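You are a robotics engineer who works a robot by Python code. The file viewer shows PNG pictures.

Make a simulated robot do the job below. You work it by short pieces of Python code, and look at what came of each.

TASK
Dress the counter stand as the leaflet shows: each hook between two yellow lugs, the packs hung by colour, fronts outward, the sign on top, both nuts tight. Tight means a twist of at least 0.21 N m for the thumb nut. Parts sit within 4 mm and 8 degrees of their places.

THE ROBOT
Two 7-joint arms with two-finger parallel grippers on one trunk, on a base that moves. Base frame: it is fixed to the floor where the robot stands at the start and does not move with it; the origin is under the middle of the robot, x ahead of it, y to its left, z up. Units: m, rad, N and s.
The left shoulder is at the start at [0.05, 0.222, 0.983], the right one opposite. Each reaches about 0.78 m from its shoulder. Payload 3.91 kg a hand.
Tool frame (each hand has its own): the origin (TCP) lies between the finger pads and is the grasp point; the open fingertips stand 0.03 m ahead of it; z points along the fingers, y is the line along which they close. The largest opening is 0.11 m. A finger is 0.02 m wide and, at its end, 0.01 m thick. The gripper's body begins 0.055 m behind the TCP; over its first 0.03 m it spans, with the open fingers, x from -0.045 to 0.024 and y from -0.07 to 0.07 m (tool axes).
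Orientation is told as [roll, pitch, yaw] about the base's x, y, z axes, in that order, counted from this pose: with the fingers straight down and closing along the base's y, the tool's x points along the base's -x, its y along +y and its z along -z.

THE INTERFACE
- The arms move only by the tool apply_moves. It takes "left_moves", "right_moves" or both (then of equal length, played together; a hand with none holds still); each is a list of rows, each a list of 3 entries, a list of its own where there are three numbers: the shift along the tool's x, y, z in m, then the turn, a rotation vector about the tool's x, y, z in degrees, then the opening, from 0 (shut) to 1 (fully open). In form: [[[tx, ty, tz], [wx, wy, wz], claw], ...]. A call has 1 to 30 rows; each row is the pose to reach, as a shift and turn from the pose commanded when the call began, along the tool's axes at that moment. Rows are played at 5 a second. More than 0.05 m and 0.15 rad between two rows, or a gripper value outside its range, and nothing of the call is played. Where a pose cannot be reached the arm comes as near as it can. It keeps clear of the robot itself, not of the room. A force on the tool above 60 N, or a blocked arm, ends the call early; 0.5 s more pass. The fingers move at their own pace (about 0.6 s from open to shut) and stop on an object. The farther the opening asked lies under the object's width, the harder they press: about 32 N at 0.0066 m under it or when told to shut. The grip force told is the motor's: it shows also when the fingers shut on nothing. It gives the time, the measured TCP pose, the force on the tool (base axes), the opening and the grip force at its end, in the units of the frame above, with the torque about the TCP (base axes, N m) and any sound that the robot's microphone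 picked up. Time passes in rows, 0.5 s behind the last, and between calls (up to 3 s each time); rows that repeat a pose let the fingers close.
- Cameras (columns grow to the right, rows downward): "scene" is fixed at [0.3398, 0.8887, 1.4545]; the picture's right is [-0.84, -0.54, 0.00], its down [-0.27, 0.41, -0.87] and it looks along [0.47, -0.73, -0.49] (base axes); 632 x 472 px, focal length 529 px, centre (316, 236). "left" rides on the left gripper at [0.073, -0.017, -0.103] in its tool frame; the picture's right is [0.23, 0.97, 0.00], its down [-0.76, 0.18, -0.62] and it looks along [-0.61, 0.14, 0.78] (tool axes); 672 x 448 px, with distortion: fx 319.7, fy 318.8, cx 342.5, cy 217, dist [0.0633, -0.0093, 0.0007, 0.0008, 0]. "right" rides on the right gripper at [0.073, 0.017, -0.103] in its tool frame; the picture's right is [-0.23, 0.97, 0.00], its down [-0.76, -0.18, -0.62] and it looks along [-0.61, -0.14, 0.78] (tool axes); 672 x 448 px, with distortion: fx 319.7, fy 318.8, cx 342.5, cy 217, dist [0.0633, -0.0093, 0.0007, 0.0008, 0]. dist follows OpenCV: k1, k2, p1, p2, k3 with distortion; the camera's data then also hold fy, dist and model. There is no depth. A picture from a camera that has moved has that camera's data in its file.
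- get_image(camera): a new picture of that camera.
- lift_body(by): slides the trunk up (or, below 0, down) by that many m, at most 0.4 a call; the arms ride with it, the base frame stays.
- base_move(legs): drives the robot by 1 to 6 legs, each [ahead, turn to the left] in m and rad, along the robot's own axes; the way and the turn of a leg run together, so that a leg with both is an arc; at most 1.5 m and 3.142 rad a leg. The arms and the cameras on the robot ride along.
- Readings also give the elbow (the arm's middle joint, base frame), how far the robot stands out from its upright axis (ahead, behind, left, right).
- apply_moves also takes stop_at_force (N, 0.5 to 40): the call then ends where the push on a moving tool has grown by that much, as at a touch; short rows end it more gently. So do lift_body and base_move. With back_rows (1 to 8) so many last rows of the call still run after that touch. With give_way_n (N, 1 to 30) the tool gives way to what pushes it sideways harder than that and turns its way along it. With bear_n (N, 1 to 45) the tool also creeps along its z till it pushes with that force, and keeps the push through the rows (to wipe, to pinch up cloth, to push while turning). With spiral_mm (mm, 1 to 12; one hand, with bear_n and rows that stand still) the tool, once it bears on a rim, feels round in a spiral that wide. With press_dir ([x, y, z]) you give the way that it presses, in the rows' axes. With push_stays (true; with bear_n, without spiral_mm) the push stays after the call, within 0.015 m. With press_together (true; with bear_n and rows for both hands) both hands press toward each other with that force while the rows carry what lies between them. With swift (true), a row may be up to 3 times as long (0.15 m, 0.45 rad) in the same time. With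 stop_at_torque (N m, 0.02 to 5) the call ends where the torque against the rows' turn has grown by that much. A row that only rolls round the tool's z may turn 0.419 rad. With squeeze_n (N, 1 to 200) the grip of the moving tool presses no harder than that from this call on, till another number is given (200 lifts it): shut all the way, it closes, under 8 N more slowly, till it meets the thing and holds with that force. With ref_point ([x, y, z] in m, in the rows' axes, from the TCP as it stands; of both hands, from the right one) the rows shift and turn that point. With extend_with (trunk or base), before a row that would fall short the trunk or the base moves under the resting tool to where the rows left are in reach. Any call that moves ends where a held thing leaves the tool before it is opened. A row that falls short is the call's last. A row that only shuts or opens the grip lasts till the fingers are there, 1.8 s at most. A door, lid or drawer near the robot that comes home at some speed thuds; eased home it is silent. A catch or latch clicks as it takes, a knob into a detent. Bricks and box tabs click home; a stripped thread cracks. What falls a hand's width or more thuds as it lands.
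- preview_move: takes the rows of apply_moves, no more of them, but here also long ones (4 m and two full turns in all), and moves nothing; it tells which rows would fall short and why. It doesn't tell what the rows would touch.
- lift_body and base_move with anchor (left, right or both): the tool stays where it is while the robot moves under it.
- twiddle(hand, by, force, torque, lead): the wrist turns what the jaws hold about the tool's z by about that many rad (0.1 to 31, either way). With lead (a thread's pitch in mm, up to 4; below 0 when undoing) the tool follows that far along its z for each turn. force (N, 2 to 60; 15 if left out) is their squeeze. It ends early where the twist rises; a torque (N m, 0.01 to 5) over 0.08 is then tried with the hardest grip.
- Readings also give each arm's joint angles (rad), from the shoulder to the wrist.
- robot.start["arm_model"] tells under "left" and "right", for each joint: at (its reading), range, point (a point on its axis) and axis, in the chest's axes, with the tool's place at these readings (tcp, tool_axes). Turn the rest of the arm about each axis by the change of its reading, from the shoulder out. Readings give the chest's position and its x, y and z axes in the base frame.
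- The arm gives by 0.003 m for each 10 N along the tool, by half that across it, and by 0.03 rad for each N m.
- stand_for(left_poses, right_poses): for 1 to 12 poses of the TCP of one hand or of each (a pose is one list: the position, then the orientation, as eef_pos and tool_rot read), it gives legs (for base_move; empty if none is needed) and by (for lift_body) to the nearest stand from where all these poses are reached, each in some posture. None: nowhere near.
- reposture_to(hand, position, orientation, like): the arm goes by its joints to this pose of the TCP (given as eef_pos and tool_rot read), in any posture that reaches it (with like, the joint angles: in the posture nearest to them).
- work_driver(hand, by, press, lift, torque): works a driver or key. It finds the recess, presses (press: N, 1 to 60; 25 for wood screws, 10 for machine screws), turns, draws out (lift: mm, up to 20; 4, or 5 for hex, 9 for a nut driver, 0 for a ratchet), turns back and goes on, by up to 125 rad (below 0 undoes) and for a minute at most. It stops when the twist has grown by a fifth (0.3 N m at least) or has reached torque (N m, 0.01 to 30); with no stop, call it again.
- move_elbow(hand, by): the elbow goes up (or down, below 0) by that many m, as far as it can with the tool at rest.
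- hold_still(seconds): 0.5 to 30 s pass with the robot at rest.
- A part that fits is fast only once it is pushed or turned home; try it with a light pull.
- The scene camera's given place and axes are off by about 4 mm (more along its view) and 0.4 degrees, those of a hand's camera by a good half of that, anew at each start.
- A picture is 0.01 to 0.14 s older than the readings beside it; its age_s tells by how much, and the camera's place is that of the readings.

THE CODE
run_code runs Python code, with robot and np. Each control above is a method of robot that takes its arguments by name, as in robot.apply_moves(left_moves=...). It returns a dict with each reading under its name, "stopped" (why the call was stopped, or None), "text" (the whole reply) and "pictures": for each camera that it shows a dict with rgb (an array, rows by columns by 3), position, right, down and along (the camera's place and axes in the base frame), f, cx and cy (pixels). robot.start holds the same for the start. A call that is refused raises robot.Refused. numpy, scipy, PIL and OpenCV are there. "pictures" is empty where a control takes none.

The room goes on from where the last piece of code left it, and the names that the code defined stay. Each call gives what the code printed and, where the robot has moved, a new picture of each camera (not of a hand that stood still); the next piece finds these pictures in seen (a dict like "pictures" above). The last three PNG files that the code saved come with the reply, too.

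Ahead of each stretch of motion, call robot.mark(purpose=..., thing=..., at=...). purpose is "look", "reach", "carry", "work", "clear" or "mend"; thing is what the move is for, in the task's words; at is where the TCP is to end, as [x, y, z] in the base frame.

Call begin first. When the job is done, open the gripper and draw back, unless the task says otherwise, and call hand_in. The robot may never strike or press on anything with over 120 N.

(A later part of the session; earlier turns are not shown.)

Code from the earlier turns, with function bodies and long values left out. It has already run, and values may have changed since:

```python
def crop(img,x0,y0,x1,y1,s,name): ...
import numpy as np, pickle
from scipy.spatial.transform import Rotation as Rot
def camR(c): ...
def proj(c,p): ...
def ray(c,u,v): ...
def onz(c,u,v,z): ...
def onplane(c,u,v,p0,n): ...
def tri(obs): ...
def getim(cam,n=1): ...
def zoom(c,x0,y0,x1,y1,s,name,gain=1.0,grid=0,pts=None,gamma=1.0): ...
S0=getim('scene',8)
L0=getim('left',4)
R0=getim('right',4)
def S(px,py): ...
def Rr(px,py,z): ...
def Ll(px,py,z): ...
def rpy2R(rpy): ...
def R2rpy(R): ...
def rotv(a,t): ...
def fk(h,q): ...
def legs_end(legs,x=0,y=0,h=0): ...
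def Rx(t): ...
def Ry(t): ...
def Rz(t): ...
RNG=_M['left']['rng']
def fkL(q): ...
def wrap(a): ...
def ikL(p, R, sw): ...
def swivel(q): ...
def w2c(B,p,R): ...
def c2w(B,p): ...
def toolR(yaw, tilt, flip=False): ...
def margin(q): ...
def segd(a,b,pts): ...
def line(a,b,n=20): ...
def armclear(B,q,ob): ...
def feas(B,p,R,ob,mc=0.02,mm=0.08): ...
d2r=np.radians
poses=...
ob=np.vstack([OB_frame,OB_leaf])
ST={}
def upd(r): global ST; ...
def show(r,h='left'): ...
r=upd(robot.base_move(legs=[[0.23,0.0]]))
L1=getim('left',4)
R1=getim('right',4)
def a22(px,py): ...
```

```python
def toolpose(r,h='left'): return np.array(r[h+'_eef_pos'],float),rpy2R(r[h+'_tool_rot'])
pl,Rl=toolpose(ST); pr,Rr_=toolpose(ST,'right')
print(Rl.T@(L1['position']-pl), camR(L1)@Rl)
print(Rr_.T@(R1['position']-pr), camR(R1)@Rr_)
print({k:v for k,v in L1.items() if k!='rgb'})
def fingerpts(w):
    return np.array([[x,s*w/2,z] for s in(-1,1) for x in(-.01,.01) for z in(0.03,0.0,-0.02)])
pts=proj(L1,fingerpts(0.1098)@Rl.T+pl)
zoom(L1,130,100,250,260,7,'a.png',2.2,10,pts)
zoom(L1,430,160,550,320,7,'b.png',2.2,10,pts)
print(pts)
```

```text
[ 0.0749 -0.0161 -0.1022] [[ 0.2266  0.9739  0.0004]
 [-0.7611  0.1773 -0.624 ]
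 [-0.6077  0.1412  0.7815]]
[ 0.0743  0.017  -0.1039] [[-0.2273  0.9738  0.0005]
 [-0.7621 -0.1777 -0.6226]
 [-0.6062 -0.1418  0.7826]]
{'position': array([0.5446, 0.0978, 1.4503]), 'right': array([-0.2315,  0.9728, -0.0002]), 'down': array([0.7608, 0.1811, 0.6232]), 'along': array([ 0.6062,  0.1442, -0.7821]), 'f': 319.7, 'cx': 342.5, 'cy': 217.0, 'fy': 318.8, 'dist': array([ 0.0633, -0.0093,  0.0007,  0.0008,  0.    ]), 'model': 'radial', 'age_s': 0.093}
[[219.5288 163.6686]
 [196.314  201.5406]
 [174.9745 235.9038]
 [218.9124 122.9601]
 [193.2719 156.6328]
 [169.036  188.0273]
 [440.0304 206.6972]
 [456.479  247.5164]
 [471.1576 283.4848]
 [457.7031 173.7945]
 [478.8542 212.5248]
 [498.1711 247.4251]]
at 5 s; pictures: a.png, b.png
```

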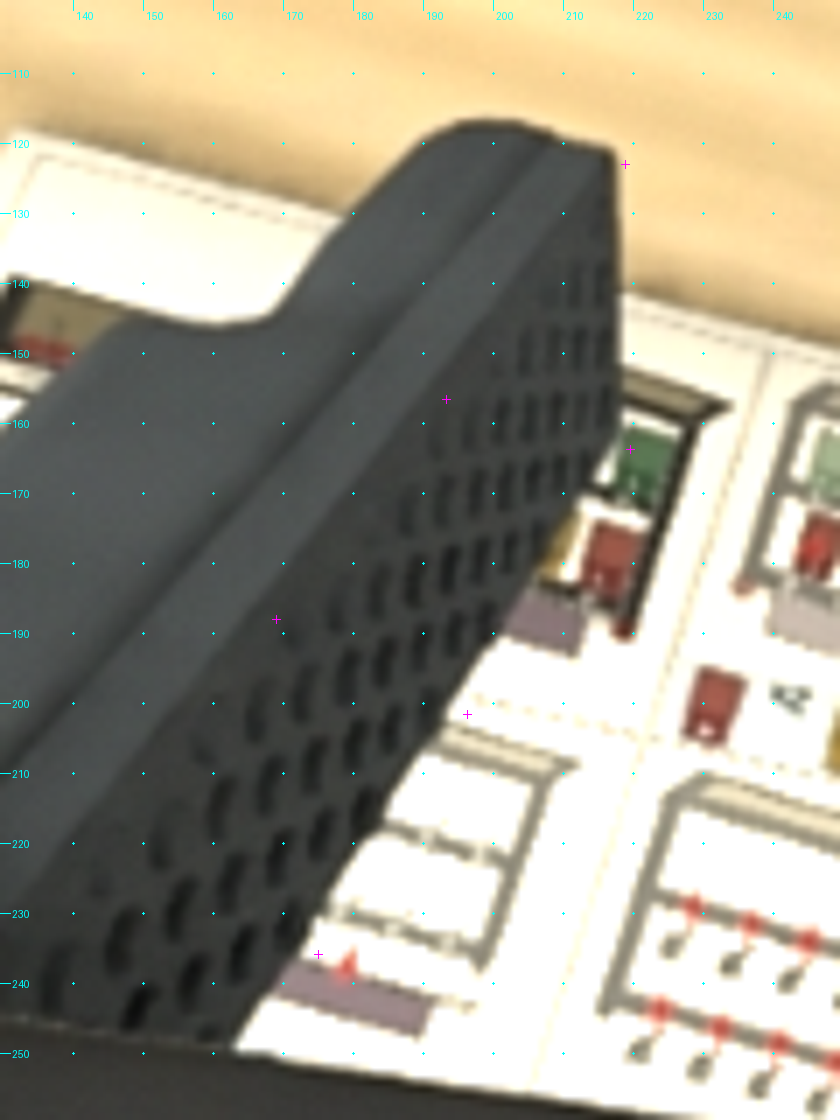

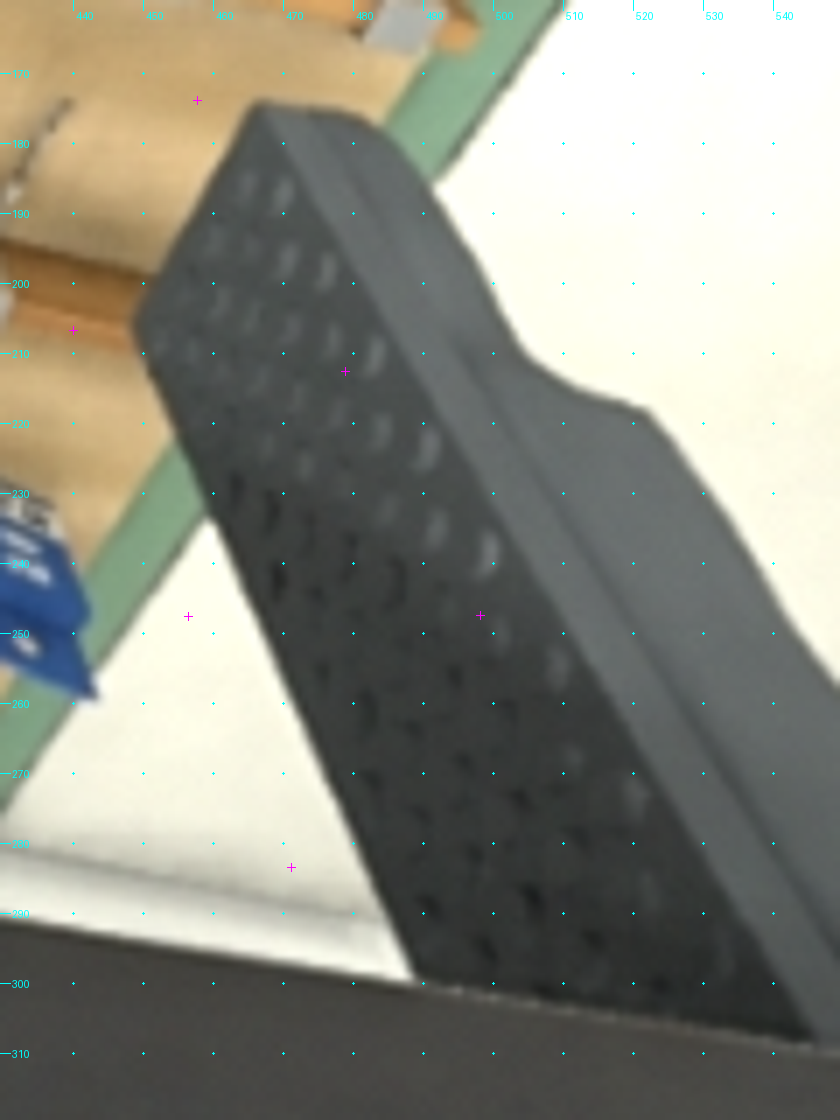

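```python
B=(0.232,0.0,d2r(-60),1.218)
def listik(B,p,R,sws,ob=None):
    pc,Rc=w2c(B,p,R)
    for sw in sws:
        for q in ikL(pc,Rc,d2r(sw)):
            print('  ',sw,np.round(q,2),'m%.2f'%margin(q),'' if ob is None else 'cl%.3f'%armclear(B,q,ob), np.round(c2w(B,fkL(q)[2]),2))
for k in ('r1far','r1near','lowL','lowR','upR'):
    print(k); listik(B,*poses[k],[-40,0,30,50,70,90,120],ob)
```

```text
r1far
   -40 [-0.48  1.41 -1.72  0.69  1.53  0.78  1.58] m0.66 cl0.201 [0.68 0.24 1.16]
   -40 [-0.48  1.41 -1.72  0.69 -1.61 -0.78 -1.57] m0.66 cl0.201 [0.68 0.24 1.16]
   -40 [2.66 1.73 1.42 0.69 1.53 0.78 1.58] m0.31 cl0.201 [0.68 0.24 1.16]
   -40 [ 2.66  1.73  1.42  0.69 -1.61 -0.78 -1.57] m0.31 cl0.201 [0.68 0.24 1.16]
   70 [-1.13  0.9   0.75  0.69 -1.02  0.62  2.45] m0.03 cl0.170 [0.58 0.32 1.13]
   70 [-1.13  0.9   0.75  0.69  2.12 -0.62 -0.69] m0.03 cl0.170 [0.58 0.32 1.13]
   70 [ 2.02  2.24 -2.39  0.69 -1.02  0.62  2.45] m0.18 cl0.170 [0.58 0.32 1.13]
   70 [ 2.02  2.24 -2.39  0.69  2.12 -0.62 -0.69] m0.18 cl0.170 [0.58 0.32 1.13]
   90 [-0.99  0.82  0.98  0.69 -1.4   0.73  2.52] m0.16 cl0.144 [0.57 0.31 1.1 ]
   90 [-0.99  0.82  0.98  0.69  1.74 -0.73 -0.62] m0.16 cl0.144 [0.57 0.31 1.1 ]
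   90 [ 2.15  2.32 -2.16  0.69 -1.4   0.73  2.52] m0.25 cl0.144 [0.57 0.31 1.1 ]
   90 [ 2.15  2.32 -2.16  0.69  1.74 -0.73 -0.62] m0.25 cl0.144 [0.57 0.31 1.1 ]
   120 [-0.77  0.75  1.32  0.69 -1.88  0.91  2.5 ] m0.39 cl0.107 [0.57 0.3  1.07]
   120 [-0.77  0.75  1.32  0.69  1.26 -0.91 -0.64] m0.39 cl0.107 [0.57 0.3  1.07]
   120 [ 2.38  2.39 -1.83  0.69 -1.88  0.91  2.5 ] m0.18 cl0.107 [0.57 0.3  1.07]
   120 [ 2.38  2.39 -1.83  0.69  1.26 -0.91 -0.64] m0.18 cl0.107 [0.57 0.3  1.07]
r1near
   -40 [1.74 0.98 2.41 1.55 2.26 0.68 1.08] m0.16 cl0.144 [0.75 0.06 1.23]
   -40 [ 1.74  0.98  2.41  1.55 -0.88 -0.68 -2.07] m0.16 cl0.144 [0.75 0.06 1.23]
   0 [2.68 1.31 2.05 1.55 2.42 0.3  0.34] m0.29 cl0.171 [0.72 0.18 1.27]
   0 [ 2.68  1.31  2.05  1.55 -0.72 -0.3  -2.8 ] m0.20 cl0.171 [0.72 0.18 1.27]
   0 [-0.46  1.83 -1.1   1.55  2.42  0.3   0.34] m0.44 cl0.171 [0.72 0.18 1.27]
   0 [-0.46  1.83 -1.1   1.55 -0.72 -0.3  -2.8 ] m0.20 cl0.171 [0.72 0.18 1.27]
   30 [ 0.99  1.85 -2.12  1.55 -2.73  0.22 -1.2 ] m0.13 cl0.171 [0.67 0.27 1.25]
   30 [ 0.99  1.85 -2.12  1.55  0.41 -0.22  1.94] m0.44 cl0.171 [0.67 0.27 1.25]
   50 [ 1.52  2.01 -2.37  1.55 -2.31  0.38 -1.89] m0.19 cl0.171 [0.63 0.3  1.21]
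   50 [ 1.52  2.01 -2.37  1.55  0.83 -0.38  1.25] m0.19 cl0.171 [0.63 0.3  1.21]
   70 [ 1.85  2.18 -2.4   1.55 -2.24  0.57 -2.24] m0.16 cl0.171 [0.59 0.32 1.16]
   70 [ 1.85  2.18 -2.4   1.55  0.9  -0.57  0.9 ] m0.16 cl0.171 [0.59 0.32 1.16]
   90 [-1.03  0.78  0.79  1.55 -2.29  0.76 -2.5 ] m0.12 cl0.143 [0.56 0.32 1.1 ]
   90 [-1.03  0.78  0.79  1.55  0.86 -0.76  0.64] m0.12 cl0.143 [0.56 0.32 1.1 ]
   90 [ 2.11  2.36 -2.35  1.55 -2.29  0.76 -2.5 ] m0.21 cl0.143 [0.56 0.32 1.1 ]
   90 [ 2.11  2.36 -2.35  1.55  0.86 -0.76  0.64] m0.21 cl0.143 [0.56 0.32 1.1 ]
   120 [-0.68  0.55  0.96  1.55 -2.44  1.02 -2.84] m0.16 cl0.061 [0.52 0.28 1.02]
   120 [-0.68  0.55  0.96  1.55  0.7  -1.02  0.3 ] m0.47 cl0.061 [0.52 0.28 1.02]
lowL
   -40 [ 1.97 -0.11  2.45  1.72  1.05  1.27 -0.14] m0.12 cl0.054 [ 0.57 -0.18  1.32]
   -40 [ 1.97 -0.11  2.45  1.72 -2.1  -1.27  3.  ] m-0.00 cl0.054 [ 0.57 -0.18  1.32]
   30 [-0.9   2.4   0.08  1.72 -0.29  0.9   0.83] m0.17 cl0.077 [0.72 0.01 1.34]
   30 [-0.9   2.4   0.08  1.72  2.86 -0.9  -2.31] m0.01 cl0.077 [0.72 0.01 1.34]
   50 [-0.99  2.15  0.39  1.72 -0.68  1.02  1.12] m0.16 cl0.079 [0.74 0.06 1.29]
   50 [-0.99  2.15  0.39  1.72  2.46 -1.02 -2.02] m0.16 cl0.079 [0.74 0.06 1.29]
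   70 [ 1.79  1.2  -2.2   1.72 -0.99  1.22  1.32] m0.36 cl0.079 [0.75 0.1  1.23]
   70 [ 1.79  1.2  -2.2   1.72  2.15 -1.22 -1.82] m0.36 cl0.079 [0.75 0.1  1.23]
   90 [ 1.02  1.24 -1.24  1.72 -1.24  1.46  1.44] m0.55 cl0.077 [0.74 0.12 1.16]
   90 [ 1.02  1.24 -1.24  1.72  1.9  -1.46 -1.7 ] m0.55 cl0.077 [0.74 0.12 1.16]
   120 [ 0.41  0.96 -0.33  1.72 -1.57  1.86  1.5 ] m0.15 cl0.067 [0.7  0.11 1.06]
   120 [ 0.41  0.96 -0.33  1.72  1.57 -1.86 -1.64] m0.15 cl0.067 [0.7  0.11 1.06]
lowR
   -40 [ 1.65 -0.12  2.46  0.69  1.11  1.54  0.63] m0.10 cl0.026 [ 0.58 -0.2   1.23]
   -40 [ 1.65 -0.12  2.46  0.69 -2.03 -1.54 -2.52] m0.10 cl0.026 [ 0.58 -0.2   1.23]
   50 [ 1.61  0.35 -2.3   0.69 -0.45  1.38  1.1 ] m0.26 cl0.032 [ 0.67 -0.13  1.22]
   50 [ 1.61  0.35 -2.3   0.69  2.69 -1.38 -2.05] m0.17 cl0.032 [ 0.67 -0.13  1.22]
   70 [ 1.5   0.41 -1.93  0.69 -0.8   1.45  1.19] m0.56 cl0.012 [ 0.68 -0.12  1.19]
   70 [ 1.5   0.41 -1.93  0.69  2.34 -1.45 -1.95] m0.52 cl0.012 [ 0.68 -0.12  1.19]
   90 [ 1.38  0.43 -1.55  0.69 -1.13  1.55  1.26] m0.46 cl-0.010 [ 0.68 -0.12  1.17]
   90 [ 1.38  0.43 -1.55  0.69  2.01 -1.55 -1.88] m0.46 cl-0.010 [ 0.68 -0.12  1.17]
   120 [ 1.2   0.38 -0.99  0.69 -1.62  1.72  1.3 ] m0.28 cl-0.043 [ 0.67 -0.12  1.13]
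   120 [ 1.2   0.38 -0.99  0.69  1.52 -1.72 -1.84] m0.28 cl-0.043 [ 0.67 -0.12  1.13]
upR
   50 [ 2.14  0.35 -2.29  1.28 -0.9   1.32  1.69] m0.28 cl0.129 [ 0.65 -0.1   1.36]
   50 [ 2.14  0.35 -2.29  1.28  2.25 -1.32 -1.45] m0.28 cl0.129 [ 0.65 -0.1   1.36]
   70 [ 1.95  0.45 -1.93  1.28 -1.19  1.5   1.8 ] m0.51 cl0.114 [ 0.68 -0.1   1.31]
   70 [ 1.95  0.45 -1.93  1.28  1.95 -1.5  -1.34] m0.51 cl0.114 [ 0.68 -0.1   1.31]
   90 [ 1.72  0.48 -1.54  1.28 -1.47  1.7   1.85] m0.30 cl0.073 [ 0.69 -0.11  1.26]
   90 [ 1.72  0.48 -1.54  1.28  1.67 -1.7  -1.29] m0.30 cl0.073 [ 0.69 -0.11  1.26]
   120 [ 1.4   0.39 -0.98  1.28 -1.9   2.02  1.81] m-0.01 cl0.002 [ 0.67 -0.13  1.18]
   120 [ 1.4   0.39 -0.98  1.28  1.24 -2.02 -1.33] m-0.01 cl0.002 [ 0.67 -0.13  1.18]
at 5 s; pictures: none, as the robot has not moved
```

```python
robot.mark(purpose='reach',thing='hooks',at=[0.52,-0.28,1.35])
r=upd(robot.base_move(legs=[[0.0,-1.05]])); print(r['text'])
L2=getim('left',4); R2=getim('right',2); S2=getim('scene',3)
zoom(L2,0,0,672,320,2.2,'b.png',1.5,50)
```

```text
clock: 8.7
left_eef_pos: [0.5195, -0.2813, 1.3475]
left_tool_rot: [-0.002, -0.001, -1.053]
left_ft_force: [0.4, 0.1, 0.0]
left_wrist_torque: [0.02, 0.0, -0.03]
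left_gripper_width: 0.1098
left_gripper_force: 0.2
left_joint angles: [2.304, 0.443, -1.531, 1.377, -0.941, 2.011, -2.046]
left_elbow: [0.6446, -0.0572, 1.4033]
right_eef_pos: [0.2344, -0.2789, 1.4096]
right_tool_rot: [0.003, 0.0, -1.056]
right_ft_force: [-0.1, 0.9, 0.6]
right_wrist_torque: [-0.02, 0.02, 0.01]
right_gripper_width: 0.1101
right_gripper_force: 0.1
right_joint angles: [2.789, 0.579, -1.735, 1.6, -0.487, 2.011, -1.944]
right_elbow: [-0.0192, -0.3058, 1.459]
trunk travel left (down, up): [-0.46, 0.023]
robot x, y, heading: [0.2332, 0.0022, -1.053]
stands out: [0.433, 0.293, 0.395, 0.434]
chest position: [0.2321, -0.0003, 1.218]
chest axes: [[0.4931, -0.8699, 0.0], [0.8699, 0.4931, -0.0001], [0.0001, 0.0, 1.0]]
at 9 s; pictures: scene, right, left, b.png
```

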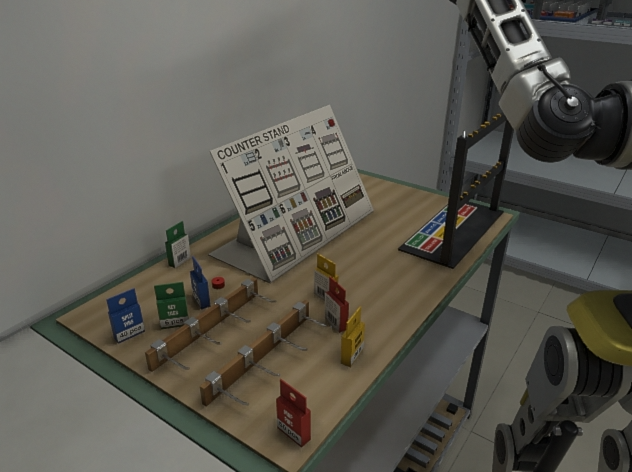

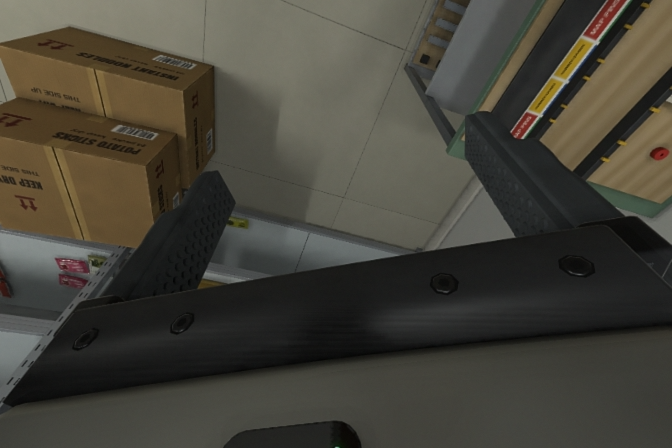

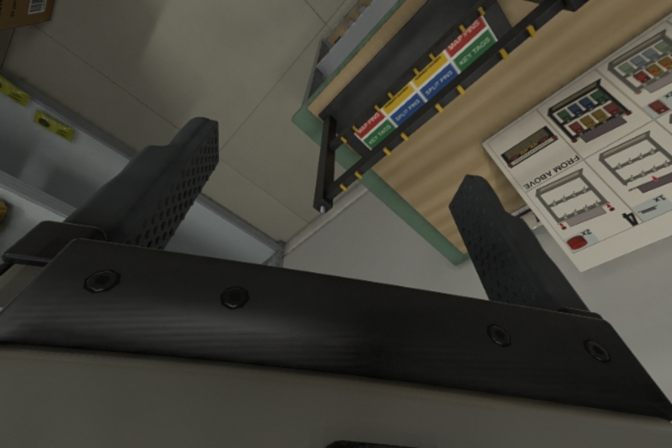

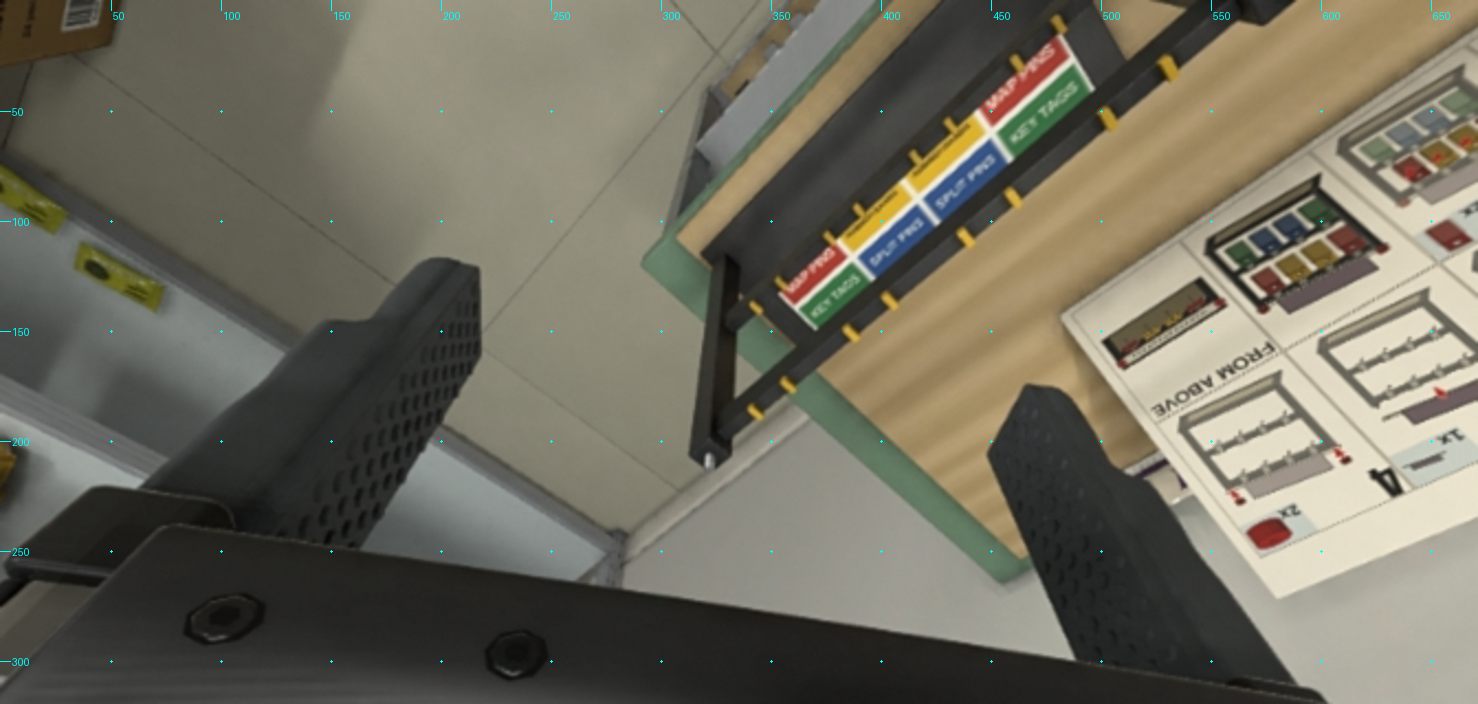

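```python
from scipy import ndimage as ndi
from scipy.optimize import least_squares
def blobc(c,u,v,r=6,f=None):
    a=np.asarray(c['rgb'],float); x0,y0=int(round(u))-r,int(round(v))-r
    w=a[max(y0,0):y0+2*r+1,max(x0,0):x0+2*r+1]; y0=max(y0,0); x0=max(x0,0)
    s=(w[...,0]+w[...,1])/2-w[...,2]*1.6 if f is None else f(w)
    s=np.clip(s-0.45*s.max(),0,None); lab,n=ndi.label(s>0)
    cs=[ndi.center_of_mass(s,lab,i+1) for i in range(n)]
    c_=min(cs,key=lambda t:(t[1]+x0-u)**2+(t[0]+y0-v)**2)
    return np.array([c_[1]+x0,c_[0]+y0])
L2up=[blobc(L2,*a22(*p)) for p in [(1168,68),(1107,119),(1013,197),(966,237),(891,301),(851,333),(788,385),(755,412)]]
L2lo=[np.array(a22(*p)) for p in [(1058,24),(1018,63),(951,124),(916,157),(859,210),(829,238),(781,283),(756,308)]]
def z6(px,py): return np.array([150+px/6-.5,70+py/6-.5])
R1up=[blobc(R1,*z6(*p)) for p in [(1227,574),(1122,592),(937,622),(835,639),(657,668),(556,685)]]
R1lo=[z6(*p) for p in [(1213,340),(1127,356),(977,382),(894,396),(747,421),(666,436),(523,463),(443,474)]]
for i in range(6): print('up',tri([(L2,*L2up[i]),(R1,*R1up[i])]))
for i in range(8): print('lo',tri([(L2,*L2lo[i]),(R1,*R1lo[i])]))
zoom(L2,300,0,600,230,5,'a.png',1.8,10,np.array(L2up+L2lo))
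zoom(L2,480,40,672,280,6,'b.png',1.4)
zoom(R2,480,0,672,240,5,'c.png',1.6,10)
```

```text
up (array([ 0.6247, -0.1521,  1.1173]), [array([-1.7, -1.2]), array([0.6, 1.2])])
up (array([ 0.6233, -0.1773,  1.1183]), [array([-1.7, -1.1]), array([0.6, 1.2])])
up (array([ 0.6217, -0.2216,  1.1176]), [array([-1.7, -1.1]), array([0.7, 1.2])])
up (array([ 0.6208, -0.2466,  1.1177]), [array([-1.7, -1.1]), array([0.8, 1.3])])
up (array([ 0.6184, -0.2907,  1.118 ]), [array([-1.8, -1.1]), array([0.9, 1.3])])
up (array([ 0.6175, -0.3158,  1.1174]), [array([-2. , -1.1]), array([1.1, 1.5])])
lo (array([ 0.6231, -0.1523,  0.9826]), [array([-1.6, -0.9]), array([0.7, 1.2])])
lo (array([ 0.6218, -0.1771,  0.9844]), [array([-1.8, -1. ]), array([0.8, 1.3])])
lo (array([ 0.6183, -0.2208,  0.9874]), [array([-1.6, -0.9]), array([0.8, 1.2])])
lo (array([ 0.6181, -0.2461,  0.9849]), [array([-1.6, -0.8]), array([0.9, 1.2])])
lo (array([ 0.6162, -0.2905,  0.9845]), [array([-1.6, -0.8]), array([0.9, 1.2])])
lo (array([ 0.616 , -0.3162,  0.9826]), [array([-1.4, -0.6]), array([0.9, 1. ])])
lo (array([ 0.6131, -0.3588,  0.987 ]), [array([-1.3, -0.5]), array([1. , 0.9])])
lo (array([ 0.6146, -0.3864,  0.9801]), [array([-1.7, -0.6]), array([1.2, 1.2])])
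at 9 s; pictures: a.png, b.png, c.png
```

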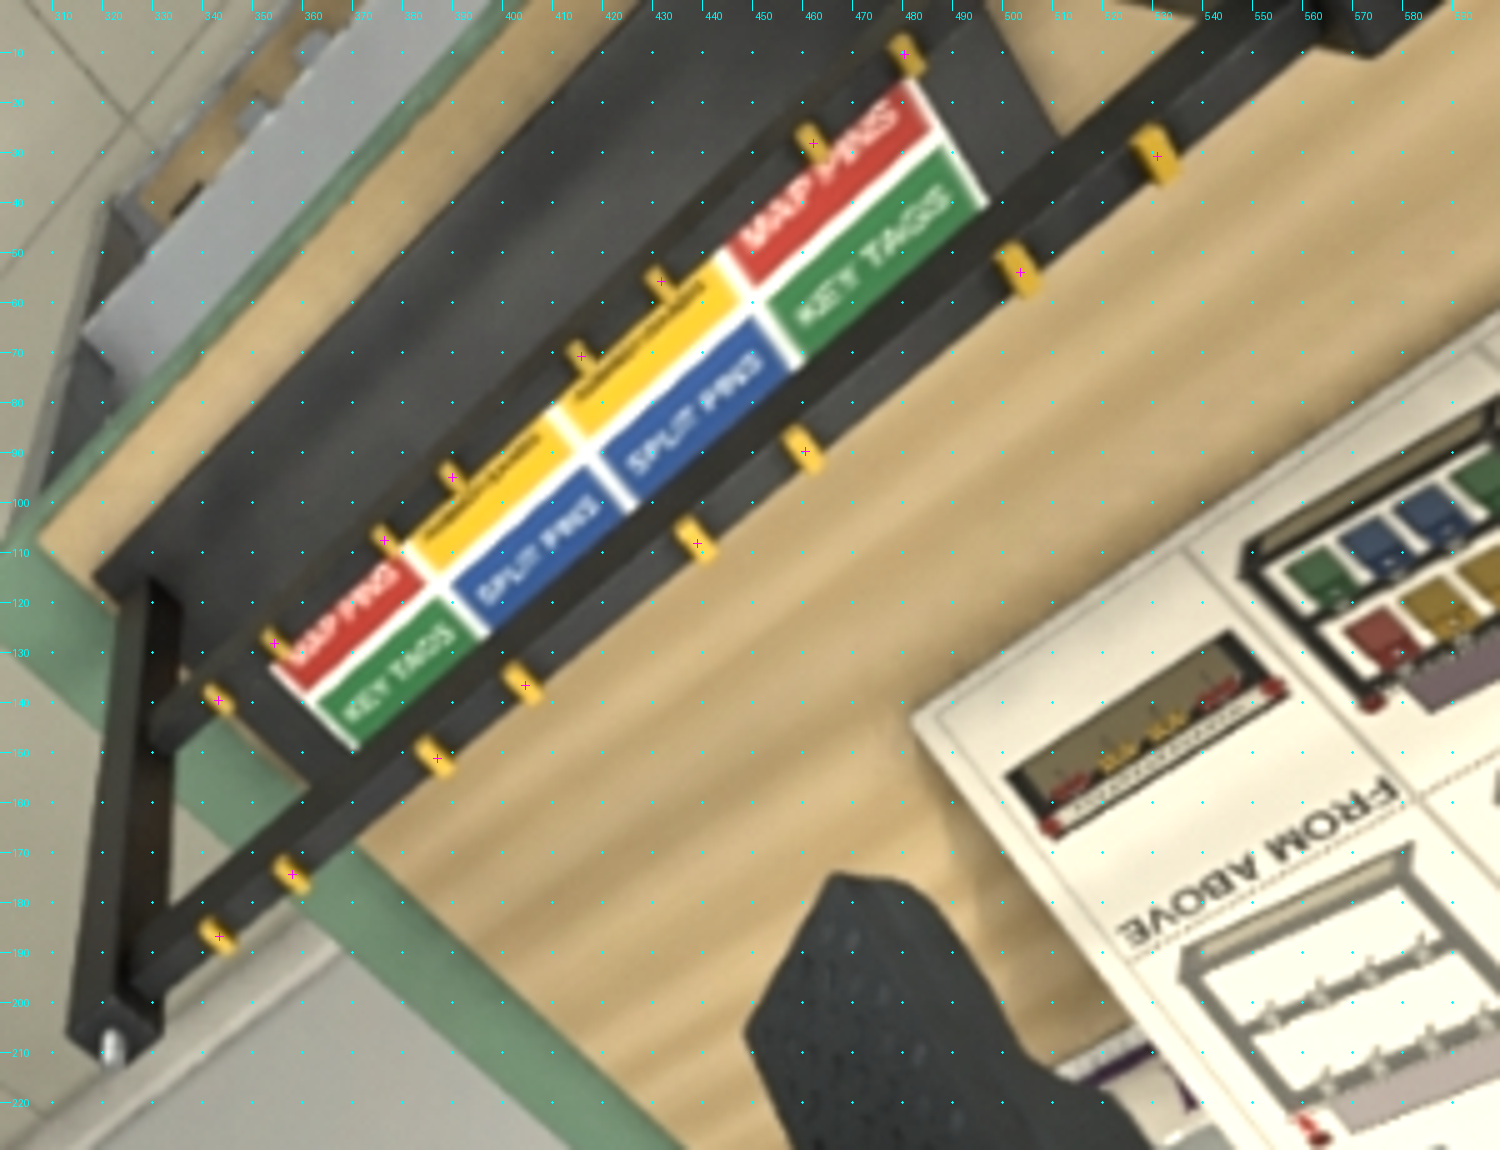

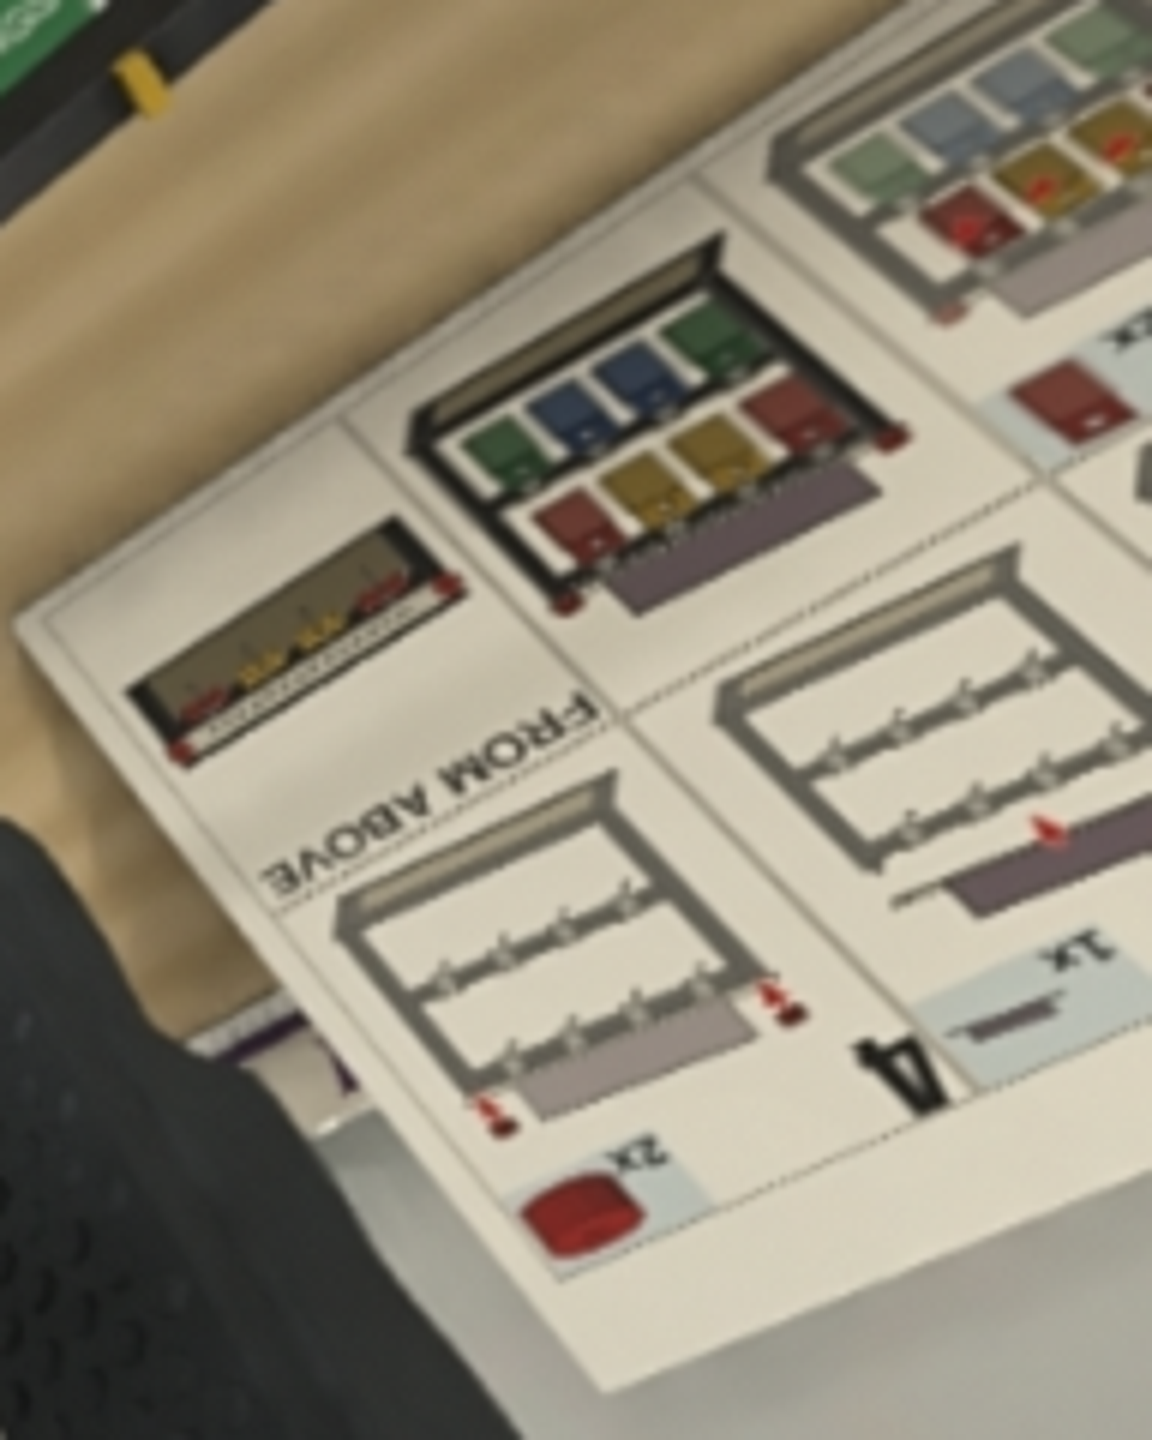

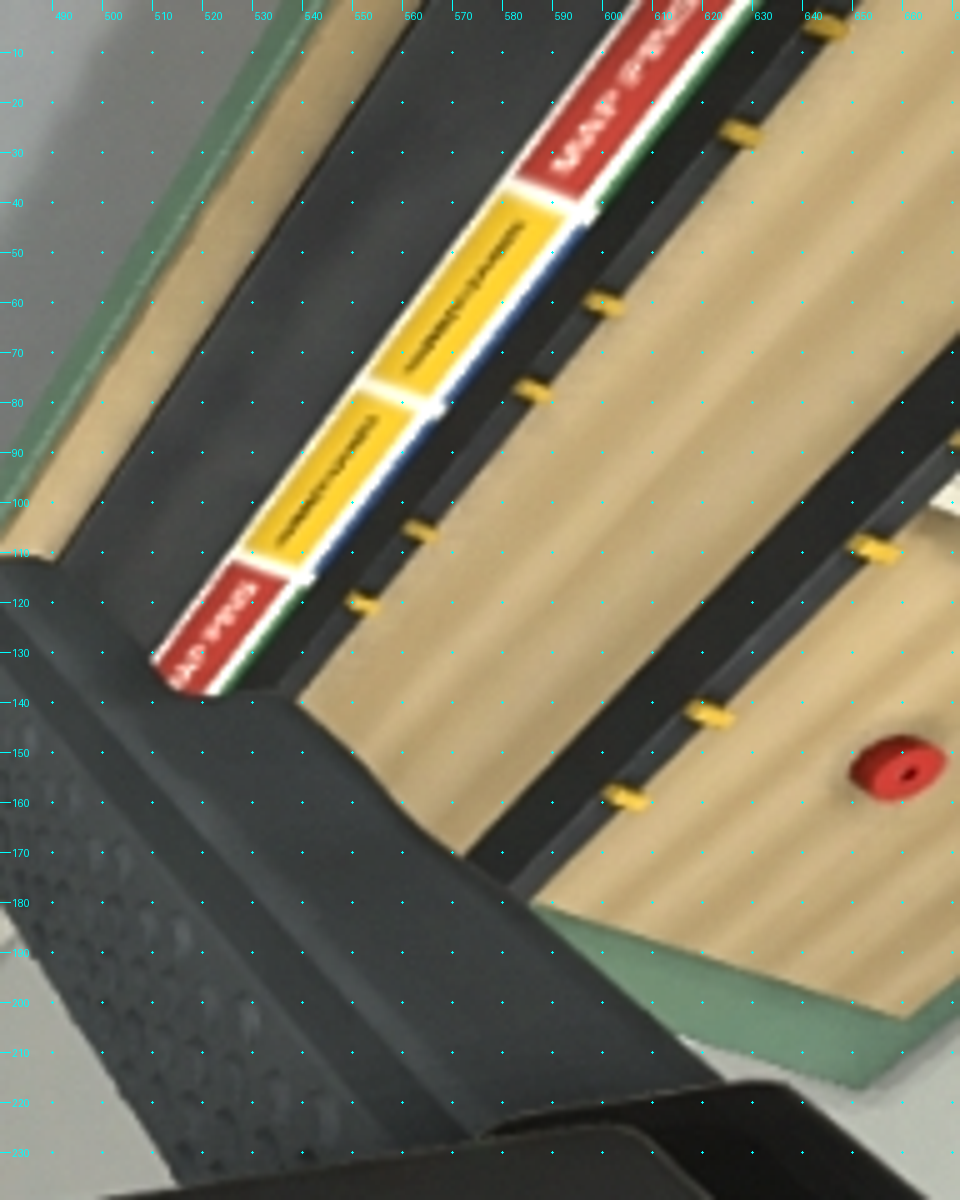

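```python
from scipy.sparse import lil_matrix
IM={'S0':(S0,'scene'),'L0':(L0,'left'),'R0':(R0,'right'),'L1':(L1,'left'),'R1':(R1,'right'),'L2':(L2,'left'),'R2':(R2,'right')}
OBS=[]
def ob_(im,pid,uv,s=0.5): OBS.append((im,pid,float(uv[0]),float(uv[1]),s))
def zz(x0,y0,s): return lambda px,py: np.array([x0+px/s-.5,y0+py/s-.5])
for i in range(8): ob_('L2','u%d'%i,L2up[i],.3); ob_('L2','l%d'%i,L2lo[i],.6); ob_('R1','l%d'%i,R1lo[i],.6)
for i in range(6): ob_('R1','u%d'%i,R1up[i],.3)
z=zz(480,0,5)
for i,p in zip(range(1,7),[(827,26),(740,133),(604,304),(533,391),(421,531),(363,604)]):
    pass
R2lo=[blobc(R2,*z(*p)) for p in [(827,26),(740,133),(604,304),(533,391),(421,531),(363,604)]]
R2up=[blobc(R2,*z(*p)) for p in [(875,549),(710,715),(627,798)]]
for i in range(8):
    print(i,proj(R2,[0.623-0.0015*i,[-.152,-.177,-.222,-.247,-.291,-.316,-.361,-.386][i],0.975]),proj(R2,[0.623-0.0015*i,[-.152,-.177,-.222,-.247,-.291,-.316,-.361,-.386][i],1.11]))
print(R2lo,R2up)
```

```text
0 [647.2606   7.0676] [745.2559  21.4873]
1 [629.9935  27.8326] [718.3975  47.7356]
2 [602.6224  61.8276] [676.6022  89.6142]
3 [588.5018  78.8141] [655.6441 110.0137]
4 [566.4833 106.2809] [623.5606 142.2663]
5 [554.731  120.4648] [606.8714 158.5726]
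6 [535.9411 144.1079] [580.6117 185.2554]
7 [526.0281 156.1294] [567.0677 198.589 ]
[array([645.4397,   5.3207]), array([628.3337,  26.4745]), array([600.8988,  60.5185]), array([586.8028,  77.8502]), array([564.2352, 106.0632]), array([552.5713, 120.3564])] [array([655.0505, 109.6958]), array([622.0937, 142.6128]), array([605.2938, 159.2506])]
at 9 s; pictures: none, as the robot has not moved
```

```python
for i in range(6): ob_('R2','l%d'%i,R2lo[i],.4)
for i in range(3): ob_('R2','u%d'%(i+3),R2up[i],.3)
z=zz(385,85,6)
for i,p in enumerate([(513,302),(543,284),(589,245),(613,229),(660,198),(682,181),(720,151),(743,138)]): ob_('S0','u%d'%i,z(*p),.5)
for i,p in enumerate([None,(483,651),(528,606),(553,582),(598,546),(620,523),(662,490),(682,469)]):
    if p: ob_('S0','l%d'%i,z(*p),.5)
ob_('S0','studL',z(477,275),.7); ob_('S0','studR',z(783,66),.7)
ob_('S0','boardNR',z(769,781),.7)
ob_('S0','lab_fl',z(120,953),.6); ob_('S0','lab_bl',z(281,1010),.6); ob_('S0','lab_br',z(553,735),.6)
z=zz(150,70,6)
ob_('R1','studL',z(1398,589),.8); ob_('R1','studR',z(114,786),.8); ob_('R1','boardNR',z(364,180),.7)
ob_('R1','lab_fl',z(1310,449),.6); ob_('R1','lab_bl',z(1288,274),.6); ob_('R1','lab_br',z(538,408),.6); ob_('R1','lab_fr',z(605,570),.6)
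z=zz(300,0,5)
ob_('L2','studR',z(112,1056),.8); ob_('L2','boardNR',z(38,541),.7); ob_('L2','lab_fl',z(990,203),.6); ob_('L2','lab_fr',z(356,751),.6); ob_('L2','leafR',z(910,722),.6)
ob_('L1','lab_fl',a22(421,126),.6); ob_('L1','studL',a22(163,20),1.); ob_('L1','leafR',a22(291,262),.6); ob_('L1','leafL',a22(736,382),.6)
ob_('R1','leafR',zz(290,170,7)(303,233),.6)
ob_('S0','leafR',zz(205,100,7)(1181,776),.7); ob_('S0','leafL',zz(205,100,7)(458,1277),.7)
ob_('R0','boardNR',zz(200,220,6)(183,193),.7)
ob_('R2','boardFR',zz(480,0,5)(905,1018),.7); ob_('L1','boardFR',a22(112,446),.8)
ob_('R2','nut2',zz(480,0,5)(909,774),.5); ob_('R1','nut2',zz(290,170,7)(139,517),.5); ob_('L1','nut2',a22(192,358),.6)
z=zz(310,40,5); zs=zz(90,210,4)
ob_('L1','nut1',z(216,853),.5); ob_('S0','nut1',zs(513,280),.5)
for n,pl_,ps in [('a0',(379,484),(838,382)),('a1',(553,529),(735,467)),('a2',(721,575),(621,561)),('a3',(886,620),(493,666)),('b0',(276,748),(631,290)),('b1',(432,785),(523,364)),('b2',(584,821),(406,445))]:
    ob_('L1',n,z(*pl_),.6); ob_('S0',n,zs(*ps),.6)
ob_('L1','boardFL',z(1062,1162),.8) if False else None
ob_('L1','boardFL',z(562,1162),.8); ob_('S0','boardFL',(136/2.4-.5,769/2.4-.5),.8)
ob_('R1','a1',a22(1286,275),.8); ob_('R1','a2',a22(1379,261),.8); ob_('R1','b1',a22(1332,380),.8); ob_('R1','b2',a22(1418,368),.8)
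CAL={'left':np.zeros(6),'right':np.zeros(6),'scene':np.zeros(6)}
def adj(c,d,e=None):
    # d: shift and turn in the camera's own axes; e: the same in base axes
    R=camR(c).T; p=c['position']+R@d[:3]; R=R@Rot.from_rotvec(d[3:]).as_matrix()
    if e is not None: p=p+e[:3]; R=Rot.from_rotvec(e[3:]).as_matrix()@R
    o=dict(c); o['position']=p; o['right'],o['down'],o['along']=R.T; return o
PT={}; DEV={}
def BA(extra=None,verbose=True):
    from collections import Counter
    cnt=Counter(o[1] for o in OBS); ids=[k for k in cnt if cnt[k]>1 or k in PT]; ob=[o for o in OBS if o[1] in ids]
    ims=list(IM); cams=list(CAL)
    X=[PT[k] if k in PT else tri([(adj(IM[o[0]][0],CAL[IM[o[0]][1]]),o[2],o[3]) for o in ob if o[1]==k])[0] for k in ids]
    x0=np.concatenate([np.concatenate([CAL[c] for c in cams]),np.zeros(6*len(ims)),np.ravel(X)])
    by={n:[(ids.index(o[1]),o[2],o[3],o[4]) for o in ob if o[0]==n] for n in ims}
    def res(x):
        out=[]; Xs=x[18+6*len(ims):].reshape(-1,3)
        for j,n in enumerate(ims):
            c,cn=IM[n]; k=cams.index(cn); e=x[18+6*j:24+6*j]
            out.append(e/(np.array([.0007]*3+[.001]*3)*(0.05 if cn=='scene' else 1)))
            if not by[n]: continue
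            a=np.array(by[n]); cc=adj(c,x[6*k:6*k+6],e)
            out.append(((np.atleast_2d(proj(cc,Xs[a[:,0].astype(int)]))-a[:,1:3])/a[:,3:4]).ravel())
        for k,cn in enumerate(cams): out.append(x[6*k:6*k+6]/(np.array([.003,.003,.006,.005,.005,.005])*(1 if cn=='scene' else .6)))
        if extra: out.append(np.array(extra(dict(zip(ids,Xs)))))
        return np.concatenate(out)
    s=least_squares(res,x0,loss='soft_l1',f_scale=1.5,x_scale=0.001)
    x=s.x
    for k,cn in enumerate(cams): CAL[cn]=x[6*k:6*k+6]
    for j,n in enumerate(ims): DEV[n]=x[18+6*j:24+6*j]
    for k,p in zip(ids,x[18+6*len(ims):].reshape(-1,3)): PT[k]=p
    if verbose:
        print('rms',np.sqrt(np.mean(s.fun**2)),{k:np.round(v*1000,1) for k,v in CAL.items()})
        for o in ob:
            e=proj(C(o[0]),PT[o[1]])-o[2:4]
            if np.linalg.norm(e)>3*o[4]: print('  bad',o[:2],e)
def C(n): return adj(IM[n][0],CAL[IM[n][1]],DEV.get(n))
def extra(P):
    o=[(P[k][2]-P['boardNR'][2])/.001 for k in ('boardFL','boardFR')]
    for i in range(8): o+=[(P['u%d'%i][2]-P['u3'][2])/.0003,(P['l%d'%i][2]-P['l3'][2])/.0003,(P['u%d'%i][0]-P['l%d'%i][0])/.0004,(P['u%d'%i][1]-P['l%d'%i][1])/.0004]
    return o
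PT['u6']=np.array([.615,-.361,1.11]);PT['u7']=np.array([.614,-.386,1.11])
BA(extra)
for k,v in PT.items(): print(k,v)
```

```text
rms 2.804361991405738 {'left': array([-1.1, -0.5,  1.6, -4. , -0.5,  2.3]), 'right': array([ 2.2,  1.3,  2. , -1.7,  1.6,  1.8]), 'scene': array([  2.1,   0.4, -12.1,  -3.1,   0.9,  -2.7])}
  bad ('L1', 'b1') [18.7291  0.0397]
  bad ('L1', 'b2') [19.0259  0.0408]
  bad ('R1', 'b1') [-10.3446  -0.0108]
  bad ('R1', 'b2') [-11.3804  -0.2549]
u6 [ 0.6244 -0.3677  1.1025]
u7 [ 0.6234 -0.3937  1.1024]
u0 [ 0.6342 -0.1515  1.1025]
l0 [ 0.6341 -0.1516  0.9616]
u1 [ 0.6332 -0.1775  1.1025]
l1 [ 0.6331 -0.1775  0.9616]
u2 [ 0.6312 -0.2236  1.1025]
l2 [ 0.6311 -0.2235  0.9617]
u3 [ 0.6302 -0.2497  1.1025]
l3 [ 0.63   -0.2496  0.9617]
u4 [ 0.628  -0.2956  1.1025]
l4 [ 0.6278 -0.2957  0.9617]
u5 [ 0.6268 -0.3216  1.1024]
l5 [ 0.6267 -0.3217  0.9617]
l6 [ 0.6244 -0.3678  0.9617]
l7 [ 0.6234 -0.3938  0.9617]
studL [ 0.6355 -0.1122  1.1215]
studR [ 0.6197 -0.4296  1.1219]
boardNR [ 0.5732 -0.4468  0.8069]
lab_fl [ 0.7446 -0.1325  0.8166]
lab_bl [ 0.6757 -0.129   0.816 ]
lab_br [ 0.6634 -0.4193  0.8161]
lab_fr [ 0.7243 -0.4154  0.8339]
leafR [ 0.894  -0.2548  0.8127]
leafL [0.9213 0.166  0.812 ]
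boardFR [ 1.1586 -0.4723  0.8067]
nut2 [ 1.0128 -0.3543  0.8259]
nut1 [1.0079 0.2323 0.8234]
a0 [0.7921 0.2426 0.8527]
a1 [0.796  0.3168 0.8501]
a2 [0.7997 0.3921 0.8504]
a3 [0.8033 0.4673 0.8513]
b0 [0.9219 0.2371 0.8528]
b1 [0.8978 0.3403 0.8818]
b2 [0.9003 0.4119 0.8825]
boardFL [1.1945 0.4908 0.8072]
at 9 s; pictures: none, as the robot has not moved
```

```python
OBS=[(o[0],{'b1':'b2','b2':'b3'}[o[1]])+o[2:] if (o[0]=='R1' and o[1] in('b1','b2')) else o for o in OBS]
ob_('S0','b3',zs(273,540),.6)
OBS=[o for o in OBS if o[1]!='lab_fr']
for k in('b1','b2','lab_fr'): PT.pop(k)
BA(extra)
for k,v in PT.items(): print(k,v)
def getB(r=None):
    r=r or ST; p=r['chest position']; a=np.array(r['chest axes']); return (p[0],p[1],np.arctan2(a[0][1],a[0][0]),p[2])
B=getB(); print(B)
q0=np.array(ST['left_joint angles'])
p1=np.array([0.80,0.20,1.06]); R1t=toolR(d2r(-3),d2r(30))
listik(B,p1,R1t,[30,50,60,70,90])
```

```text
rms 0.45258281804203515 {'left': array([-1. , -0.4,  1.8, -3.5, -1. ,  2.2]), 'right': array([ 1.5,  1.3,  1.3, -2.4,  2.8,  2. ]), 'scene': array([  2.3,   0.7, -10.7,  -2.6,   1.3,  -3.1])}
u6 [ 0.6243 -0.3675  1.1029]
u7 [ 0.6233 -0.3934  1.1028]
u0 [ 0.6341 -0.1514  1.1029]
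l0 [ 0.6339 -0.1514  0.9621]
u1 [ 0.6331 -0.1774  1.1029]
l1 [ 0.633  -0.1773  0.9621]
u2 [ 0.6311 -0.2235  1.103 ]
l2 [ 0.631  -0.2234  0.9622]
u3 [ 0.6301 -0.2495  1.1029]
l3 [ 0.6299 -0.2495  0.9622]
u4 [ 0.6279 -0.2954  1.1029]
l4 [ 0.6277 -0.2955  0.9622]
u5 [ 0.6267 -0.3215  1.1029]
l5 [ 0.6266 -0.3216  0.9622]
l6 [ 0.6242 -0.3675  0.9622]
l7 [ 0.6232 -0.3935  0.9622]
studL [ 0.6355 -0.1121  1.1219]
studR [ 0.6196 -0.4293  1.1223]
boardNR [ 0.5731 -0.4463  0.8077]
lab_fl [ 0.7442 -0.1324  0.8177]
lab_bl [ 0.6754 -0.1284  0.8171]
lab_br [ 0.6632 -0.4184  0.8174]
leafR [ 0.8933 -0.2545  0.8139]
leafL [0.9209 0.1653 0.8123]
boardFR [ 1.1587 -0.4722  0.8076]
nut2 [ 1.0118 -0.3537  0.8277]
nut1 [1.0075 0.2315 0.8236]
a0 [0.7919 0.2418 0.8529]
a1 [0.7955 0.3165 0.851 ]
a2 [0.799  0.3918 0.8515]
a3 [0.8032 0.4663 0.8513]
b0 [0.9216 0.2363 0.8529]
boardFL [1.1932 0.4898 0.8079]
b1 [0.926  0.3112 0.8518]
b2 [0.9287 0.386  0.8521]
b3 [0.9308 0.4631 0.8524]
(0.2321, -0.0003, np.float64(-1.0551110072458794), 1.218)
at 9 s; pictures: none, as the robot has not moved
```

```python
p1=np.array([0.815,0.315,0.96]); R1t=toolR(d2r(-3),d2r(30))
listik(B,p1,R1t,[30,50,60,70,90,110])
def simj(B,q0,q1,n=11):
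    a=c2w(B,fkL(q0)[0]); b=c2w(B,fkL(q1)[0])
    for t in np.linspace(0,1,n):
        q=q0+(q1-q0)*t; p,R,E,W=fkL(q)[:4]; P_=c2w(B,p)
        print('%.1f'%t,'tcp',np.round(P_,3),'z',np.round(Rz(B[2])@R[:,2],2),'W',np.round(c2w(B,W),2),'E',np.round(c2w(B,E),2),'dev%.2f'%segd(a,b,P_[None]))
sol=[q for q in ikL(*w2c(B,p1,R1t),d2r(80)) if q[5]<0 and q[0]>0]
print(sol); simj(B,q0,sol[0])
```

```text
30 [ 0.83  2.44 -2.01  1.86  2.13 -0.08 -0.03] m0.13  [0.55 0.31 1.36]
   50 [ 1.15  2.55 -1.98  1.86 -1.57  0.35 -2.8 ] m0.01  [0.5  0.35 1.31]
   50 [ 1.15  2.55 -1.98  1.86  1.57 -0.35  0.34] m0.01  [0.5  0.35 1.31]
   110 [-1.12  0.35  1.42  1.86  1.13 -1.18  0.08] m0.03  [0.43 0.34 1.1 ]
[]
Traceback (most recent call last):
  File "code20", line 10, in <module>
    print(sol); simj(B,q0,sol[0])
                          ~~~^^^
IndexError: list index out of range
at 9 s; pictures: none, as the robot has not moved
```

```python
sa=np.arctan2(PT['u0'][0]-PT['u7'][0],PT['u0'][1]-PT['u7'][1]); SYAW=-sa; print('stand front yaw',np.degrees(SYAW))
ra=np.arctan2(PT['a3'][0]-PT['a0'][0],PT['a3'][1]-PT['a0'][1]); print('rack yaw',-np.degrees(ra))
def fam(B,p,R,ob=None,mm=0.1):
    pc,Rc=w2c(B,p,R); o=[]
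    for sw in range(0,150,5):
        for q in ikL(pc,Rc,d2r(sw)):
            if q[0]>0 and q[2]<0 and q[5]<0 and np.min(np.minimum(q-RNG[:,0],RNG[:,1]-q))>mm: o.append((sw,q,None if ob is None else armclear(B,q,ob)))
    return o
def fs(o): 
    if not o: return '--'
    return '%d..%d'%(o[0][0],o[-1][0])+('' if o[0][2] is None else '(%.0f)'%(1000*max(a[2] for a in o)))
th=d2r(30)
def gp(G,R,off=0.022): return np.array(G)-off*R[:,2]
for h,y0 in((-60,0),(-50,0),(-45,0),(-45,-0.04),(-75,0)):
    Bt=(0.232,y0,d2r(h),1.225); print('heading',h,y0)
    R=toolR(0,th)
    print(' r1',[fs(fam(Bt,gp([.88,y,.832+dz],R),R)) for y in(.237,.312,.387,.462) for dz in(0,.1)])
    R=toolR(0,d2r(10))
    print(' r2',[fs(fam(Bt,gp([.755,y,.832+dz],R),R)) for y in(.242,.317,.392,.467) for dz in(0,.1)])
    R=toolR(np.pi,th)
    print(' lo',[fs(fam(Bt,gp([.675,y,.94+dz],R),R,ob)) for y in(-.164,-.236,-.308,-.38) for dz in(0,.04)])
    R=toolR(np.pi,d2r(10))
    print(' up',[fs(fam(Bt,gp([.675,y,1.08+dz],R),R,ob)) for y in(-.164,-.236,-.308,-.38) for dz in(0,.04)])
```

```text
stand front yaw -2.5684348283152563
rack yaw -2.876548197451791
heading -60 0
 r1 ['15..85', '5..85', '0..80', '0..70', '40..75', '0..65', '55..100', '0..80']
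 r2 ['0..65', '0..45', '0..55', '0..30', '0..50', '20..30', '40..50', '25..35']
 lo ['65..120(85)', '70..115(94)', '55..125(87)', '60..120(100)', '50..130(84)', '50..125(104)', '50..145(38)', '50..135(61)']
 up ['75..105(129)', '75..105(163)', '65..110(146)', '65..105(174)', '55..110(150)', '55..105(172)', '45..115(138)', '45..105(152)']
heading -50 0
 r1 ['30..110', '20..125', '20..110', '10..120', '5..110', '5..125', '55..145', '0..145']
 r2 ['20..95', '15..105', '5..85', '15..85', '0..80', '20..70', '20..85', '25..75']
 lo ['55..120(81)', '55..120(93)', '50..125(76)', '50..120(94)', '45..135(58)', '45..130(82)', '--', '--']
 up ['60..105(132)', '60..105(167)', '50..110(149)', '50..105(181)', '45..110(150)', '40..105(187)', '40..120(132)', '40..110(143)']
heading -45 0
 r1 ['40..60', '35..135', '25..120', '20..135', '15..125', '15..145', '5..145', '5..145']
 r2 ['30..110', '25..120', '15..100', '15..110', '15..95', '20..105', '20..105', '20..120']
 lo ['50..125(78)', '50..120(91)', '45..130(67)', '45..120(88)', '45..145(35)', '50..130(60)', '--', '--']
 up ['55..105(132)', '55..105(167)', '45..110(149)', '45..105(181)', '40..110(150)', '40..105(180)', '40..140(110)', '--']
heading -45 -0.04
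 r1 ['30..120', '25..135', '20..120', '15..135', '10..135', '10..145', '80..145', '0..145']
 r2 ['20..105', '15..115', '15..100', '15..105', '0..100', '20..110', '25..125', '25..145']
 lo ['55..120(79)', '55..115(91)', '50..125(75)', '50..120(93)', '45..135(64)', '45..125(88)', '--', '50..145(30)']
 up ['60..105(132)', '60..100(167)', '50..110(149)', '50..105(181)', '40..110(150)', '40..105(187)', '40..115(138)', '35..110(158)']
heading -75 0
 r1 ['30..45', '0..25', '--', '0..15', '--', '--', '--', '--']
 r2 ['20..25', '0..0', '--', '--', '--', '--', '--', '--']
 lo ['60..85(86)', '55..95(97)', '75..115(86)', '80..110(94)', '60..125(86)', '65..120(96)', '50..135(67)', '55..125(79)']
 up ['40..105(132)', '45..100(168)', '90..105(121)', '95..105(124)', '75..110(122)', '75..105(130)', '60..110(122)', '65..105(125)']
at 9 s; pictures: none, as the robot has not moved
```

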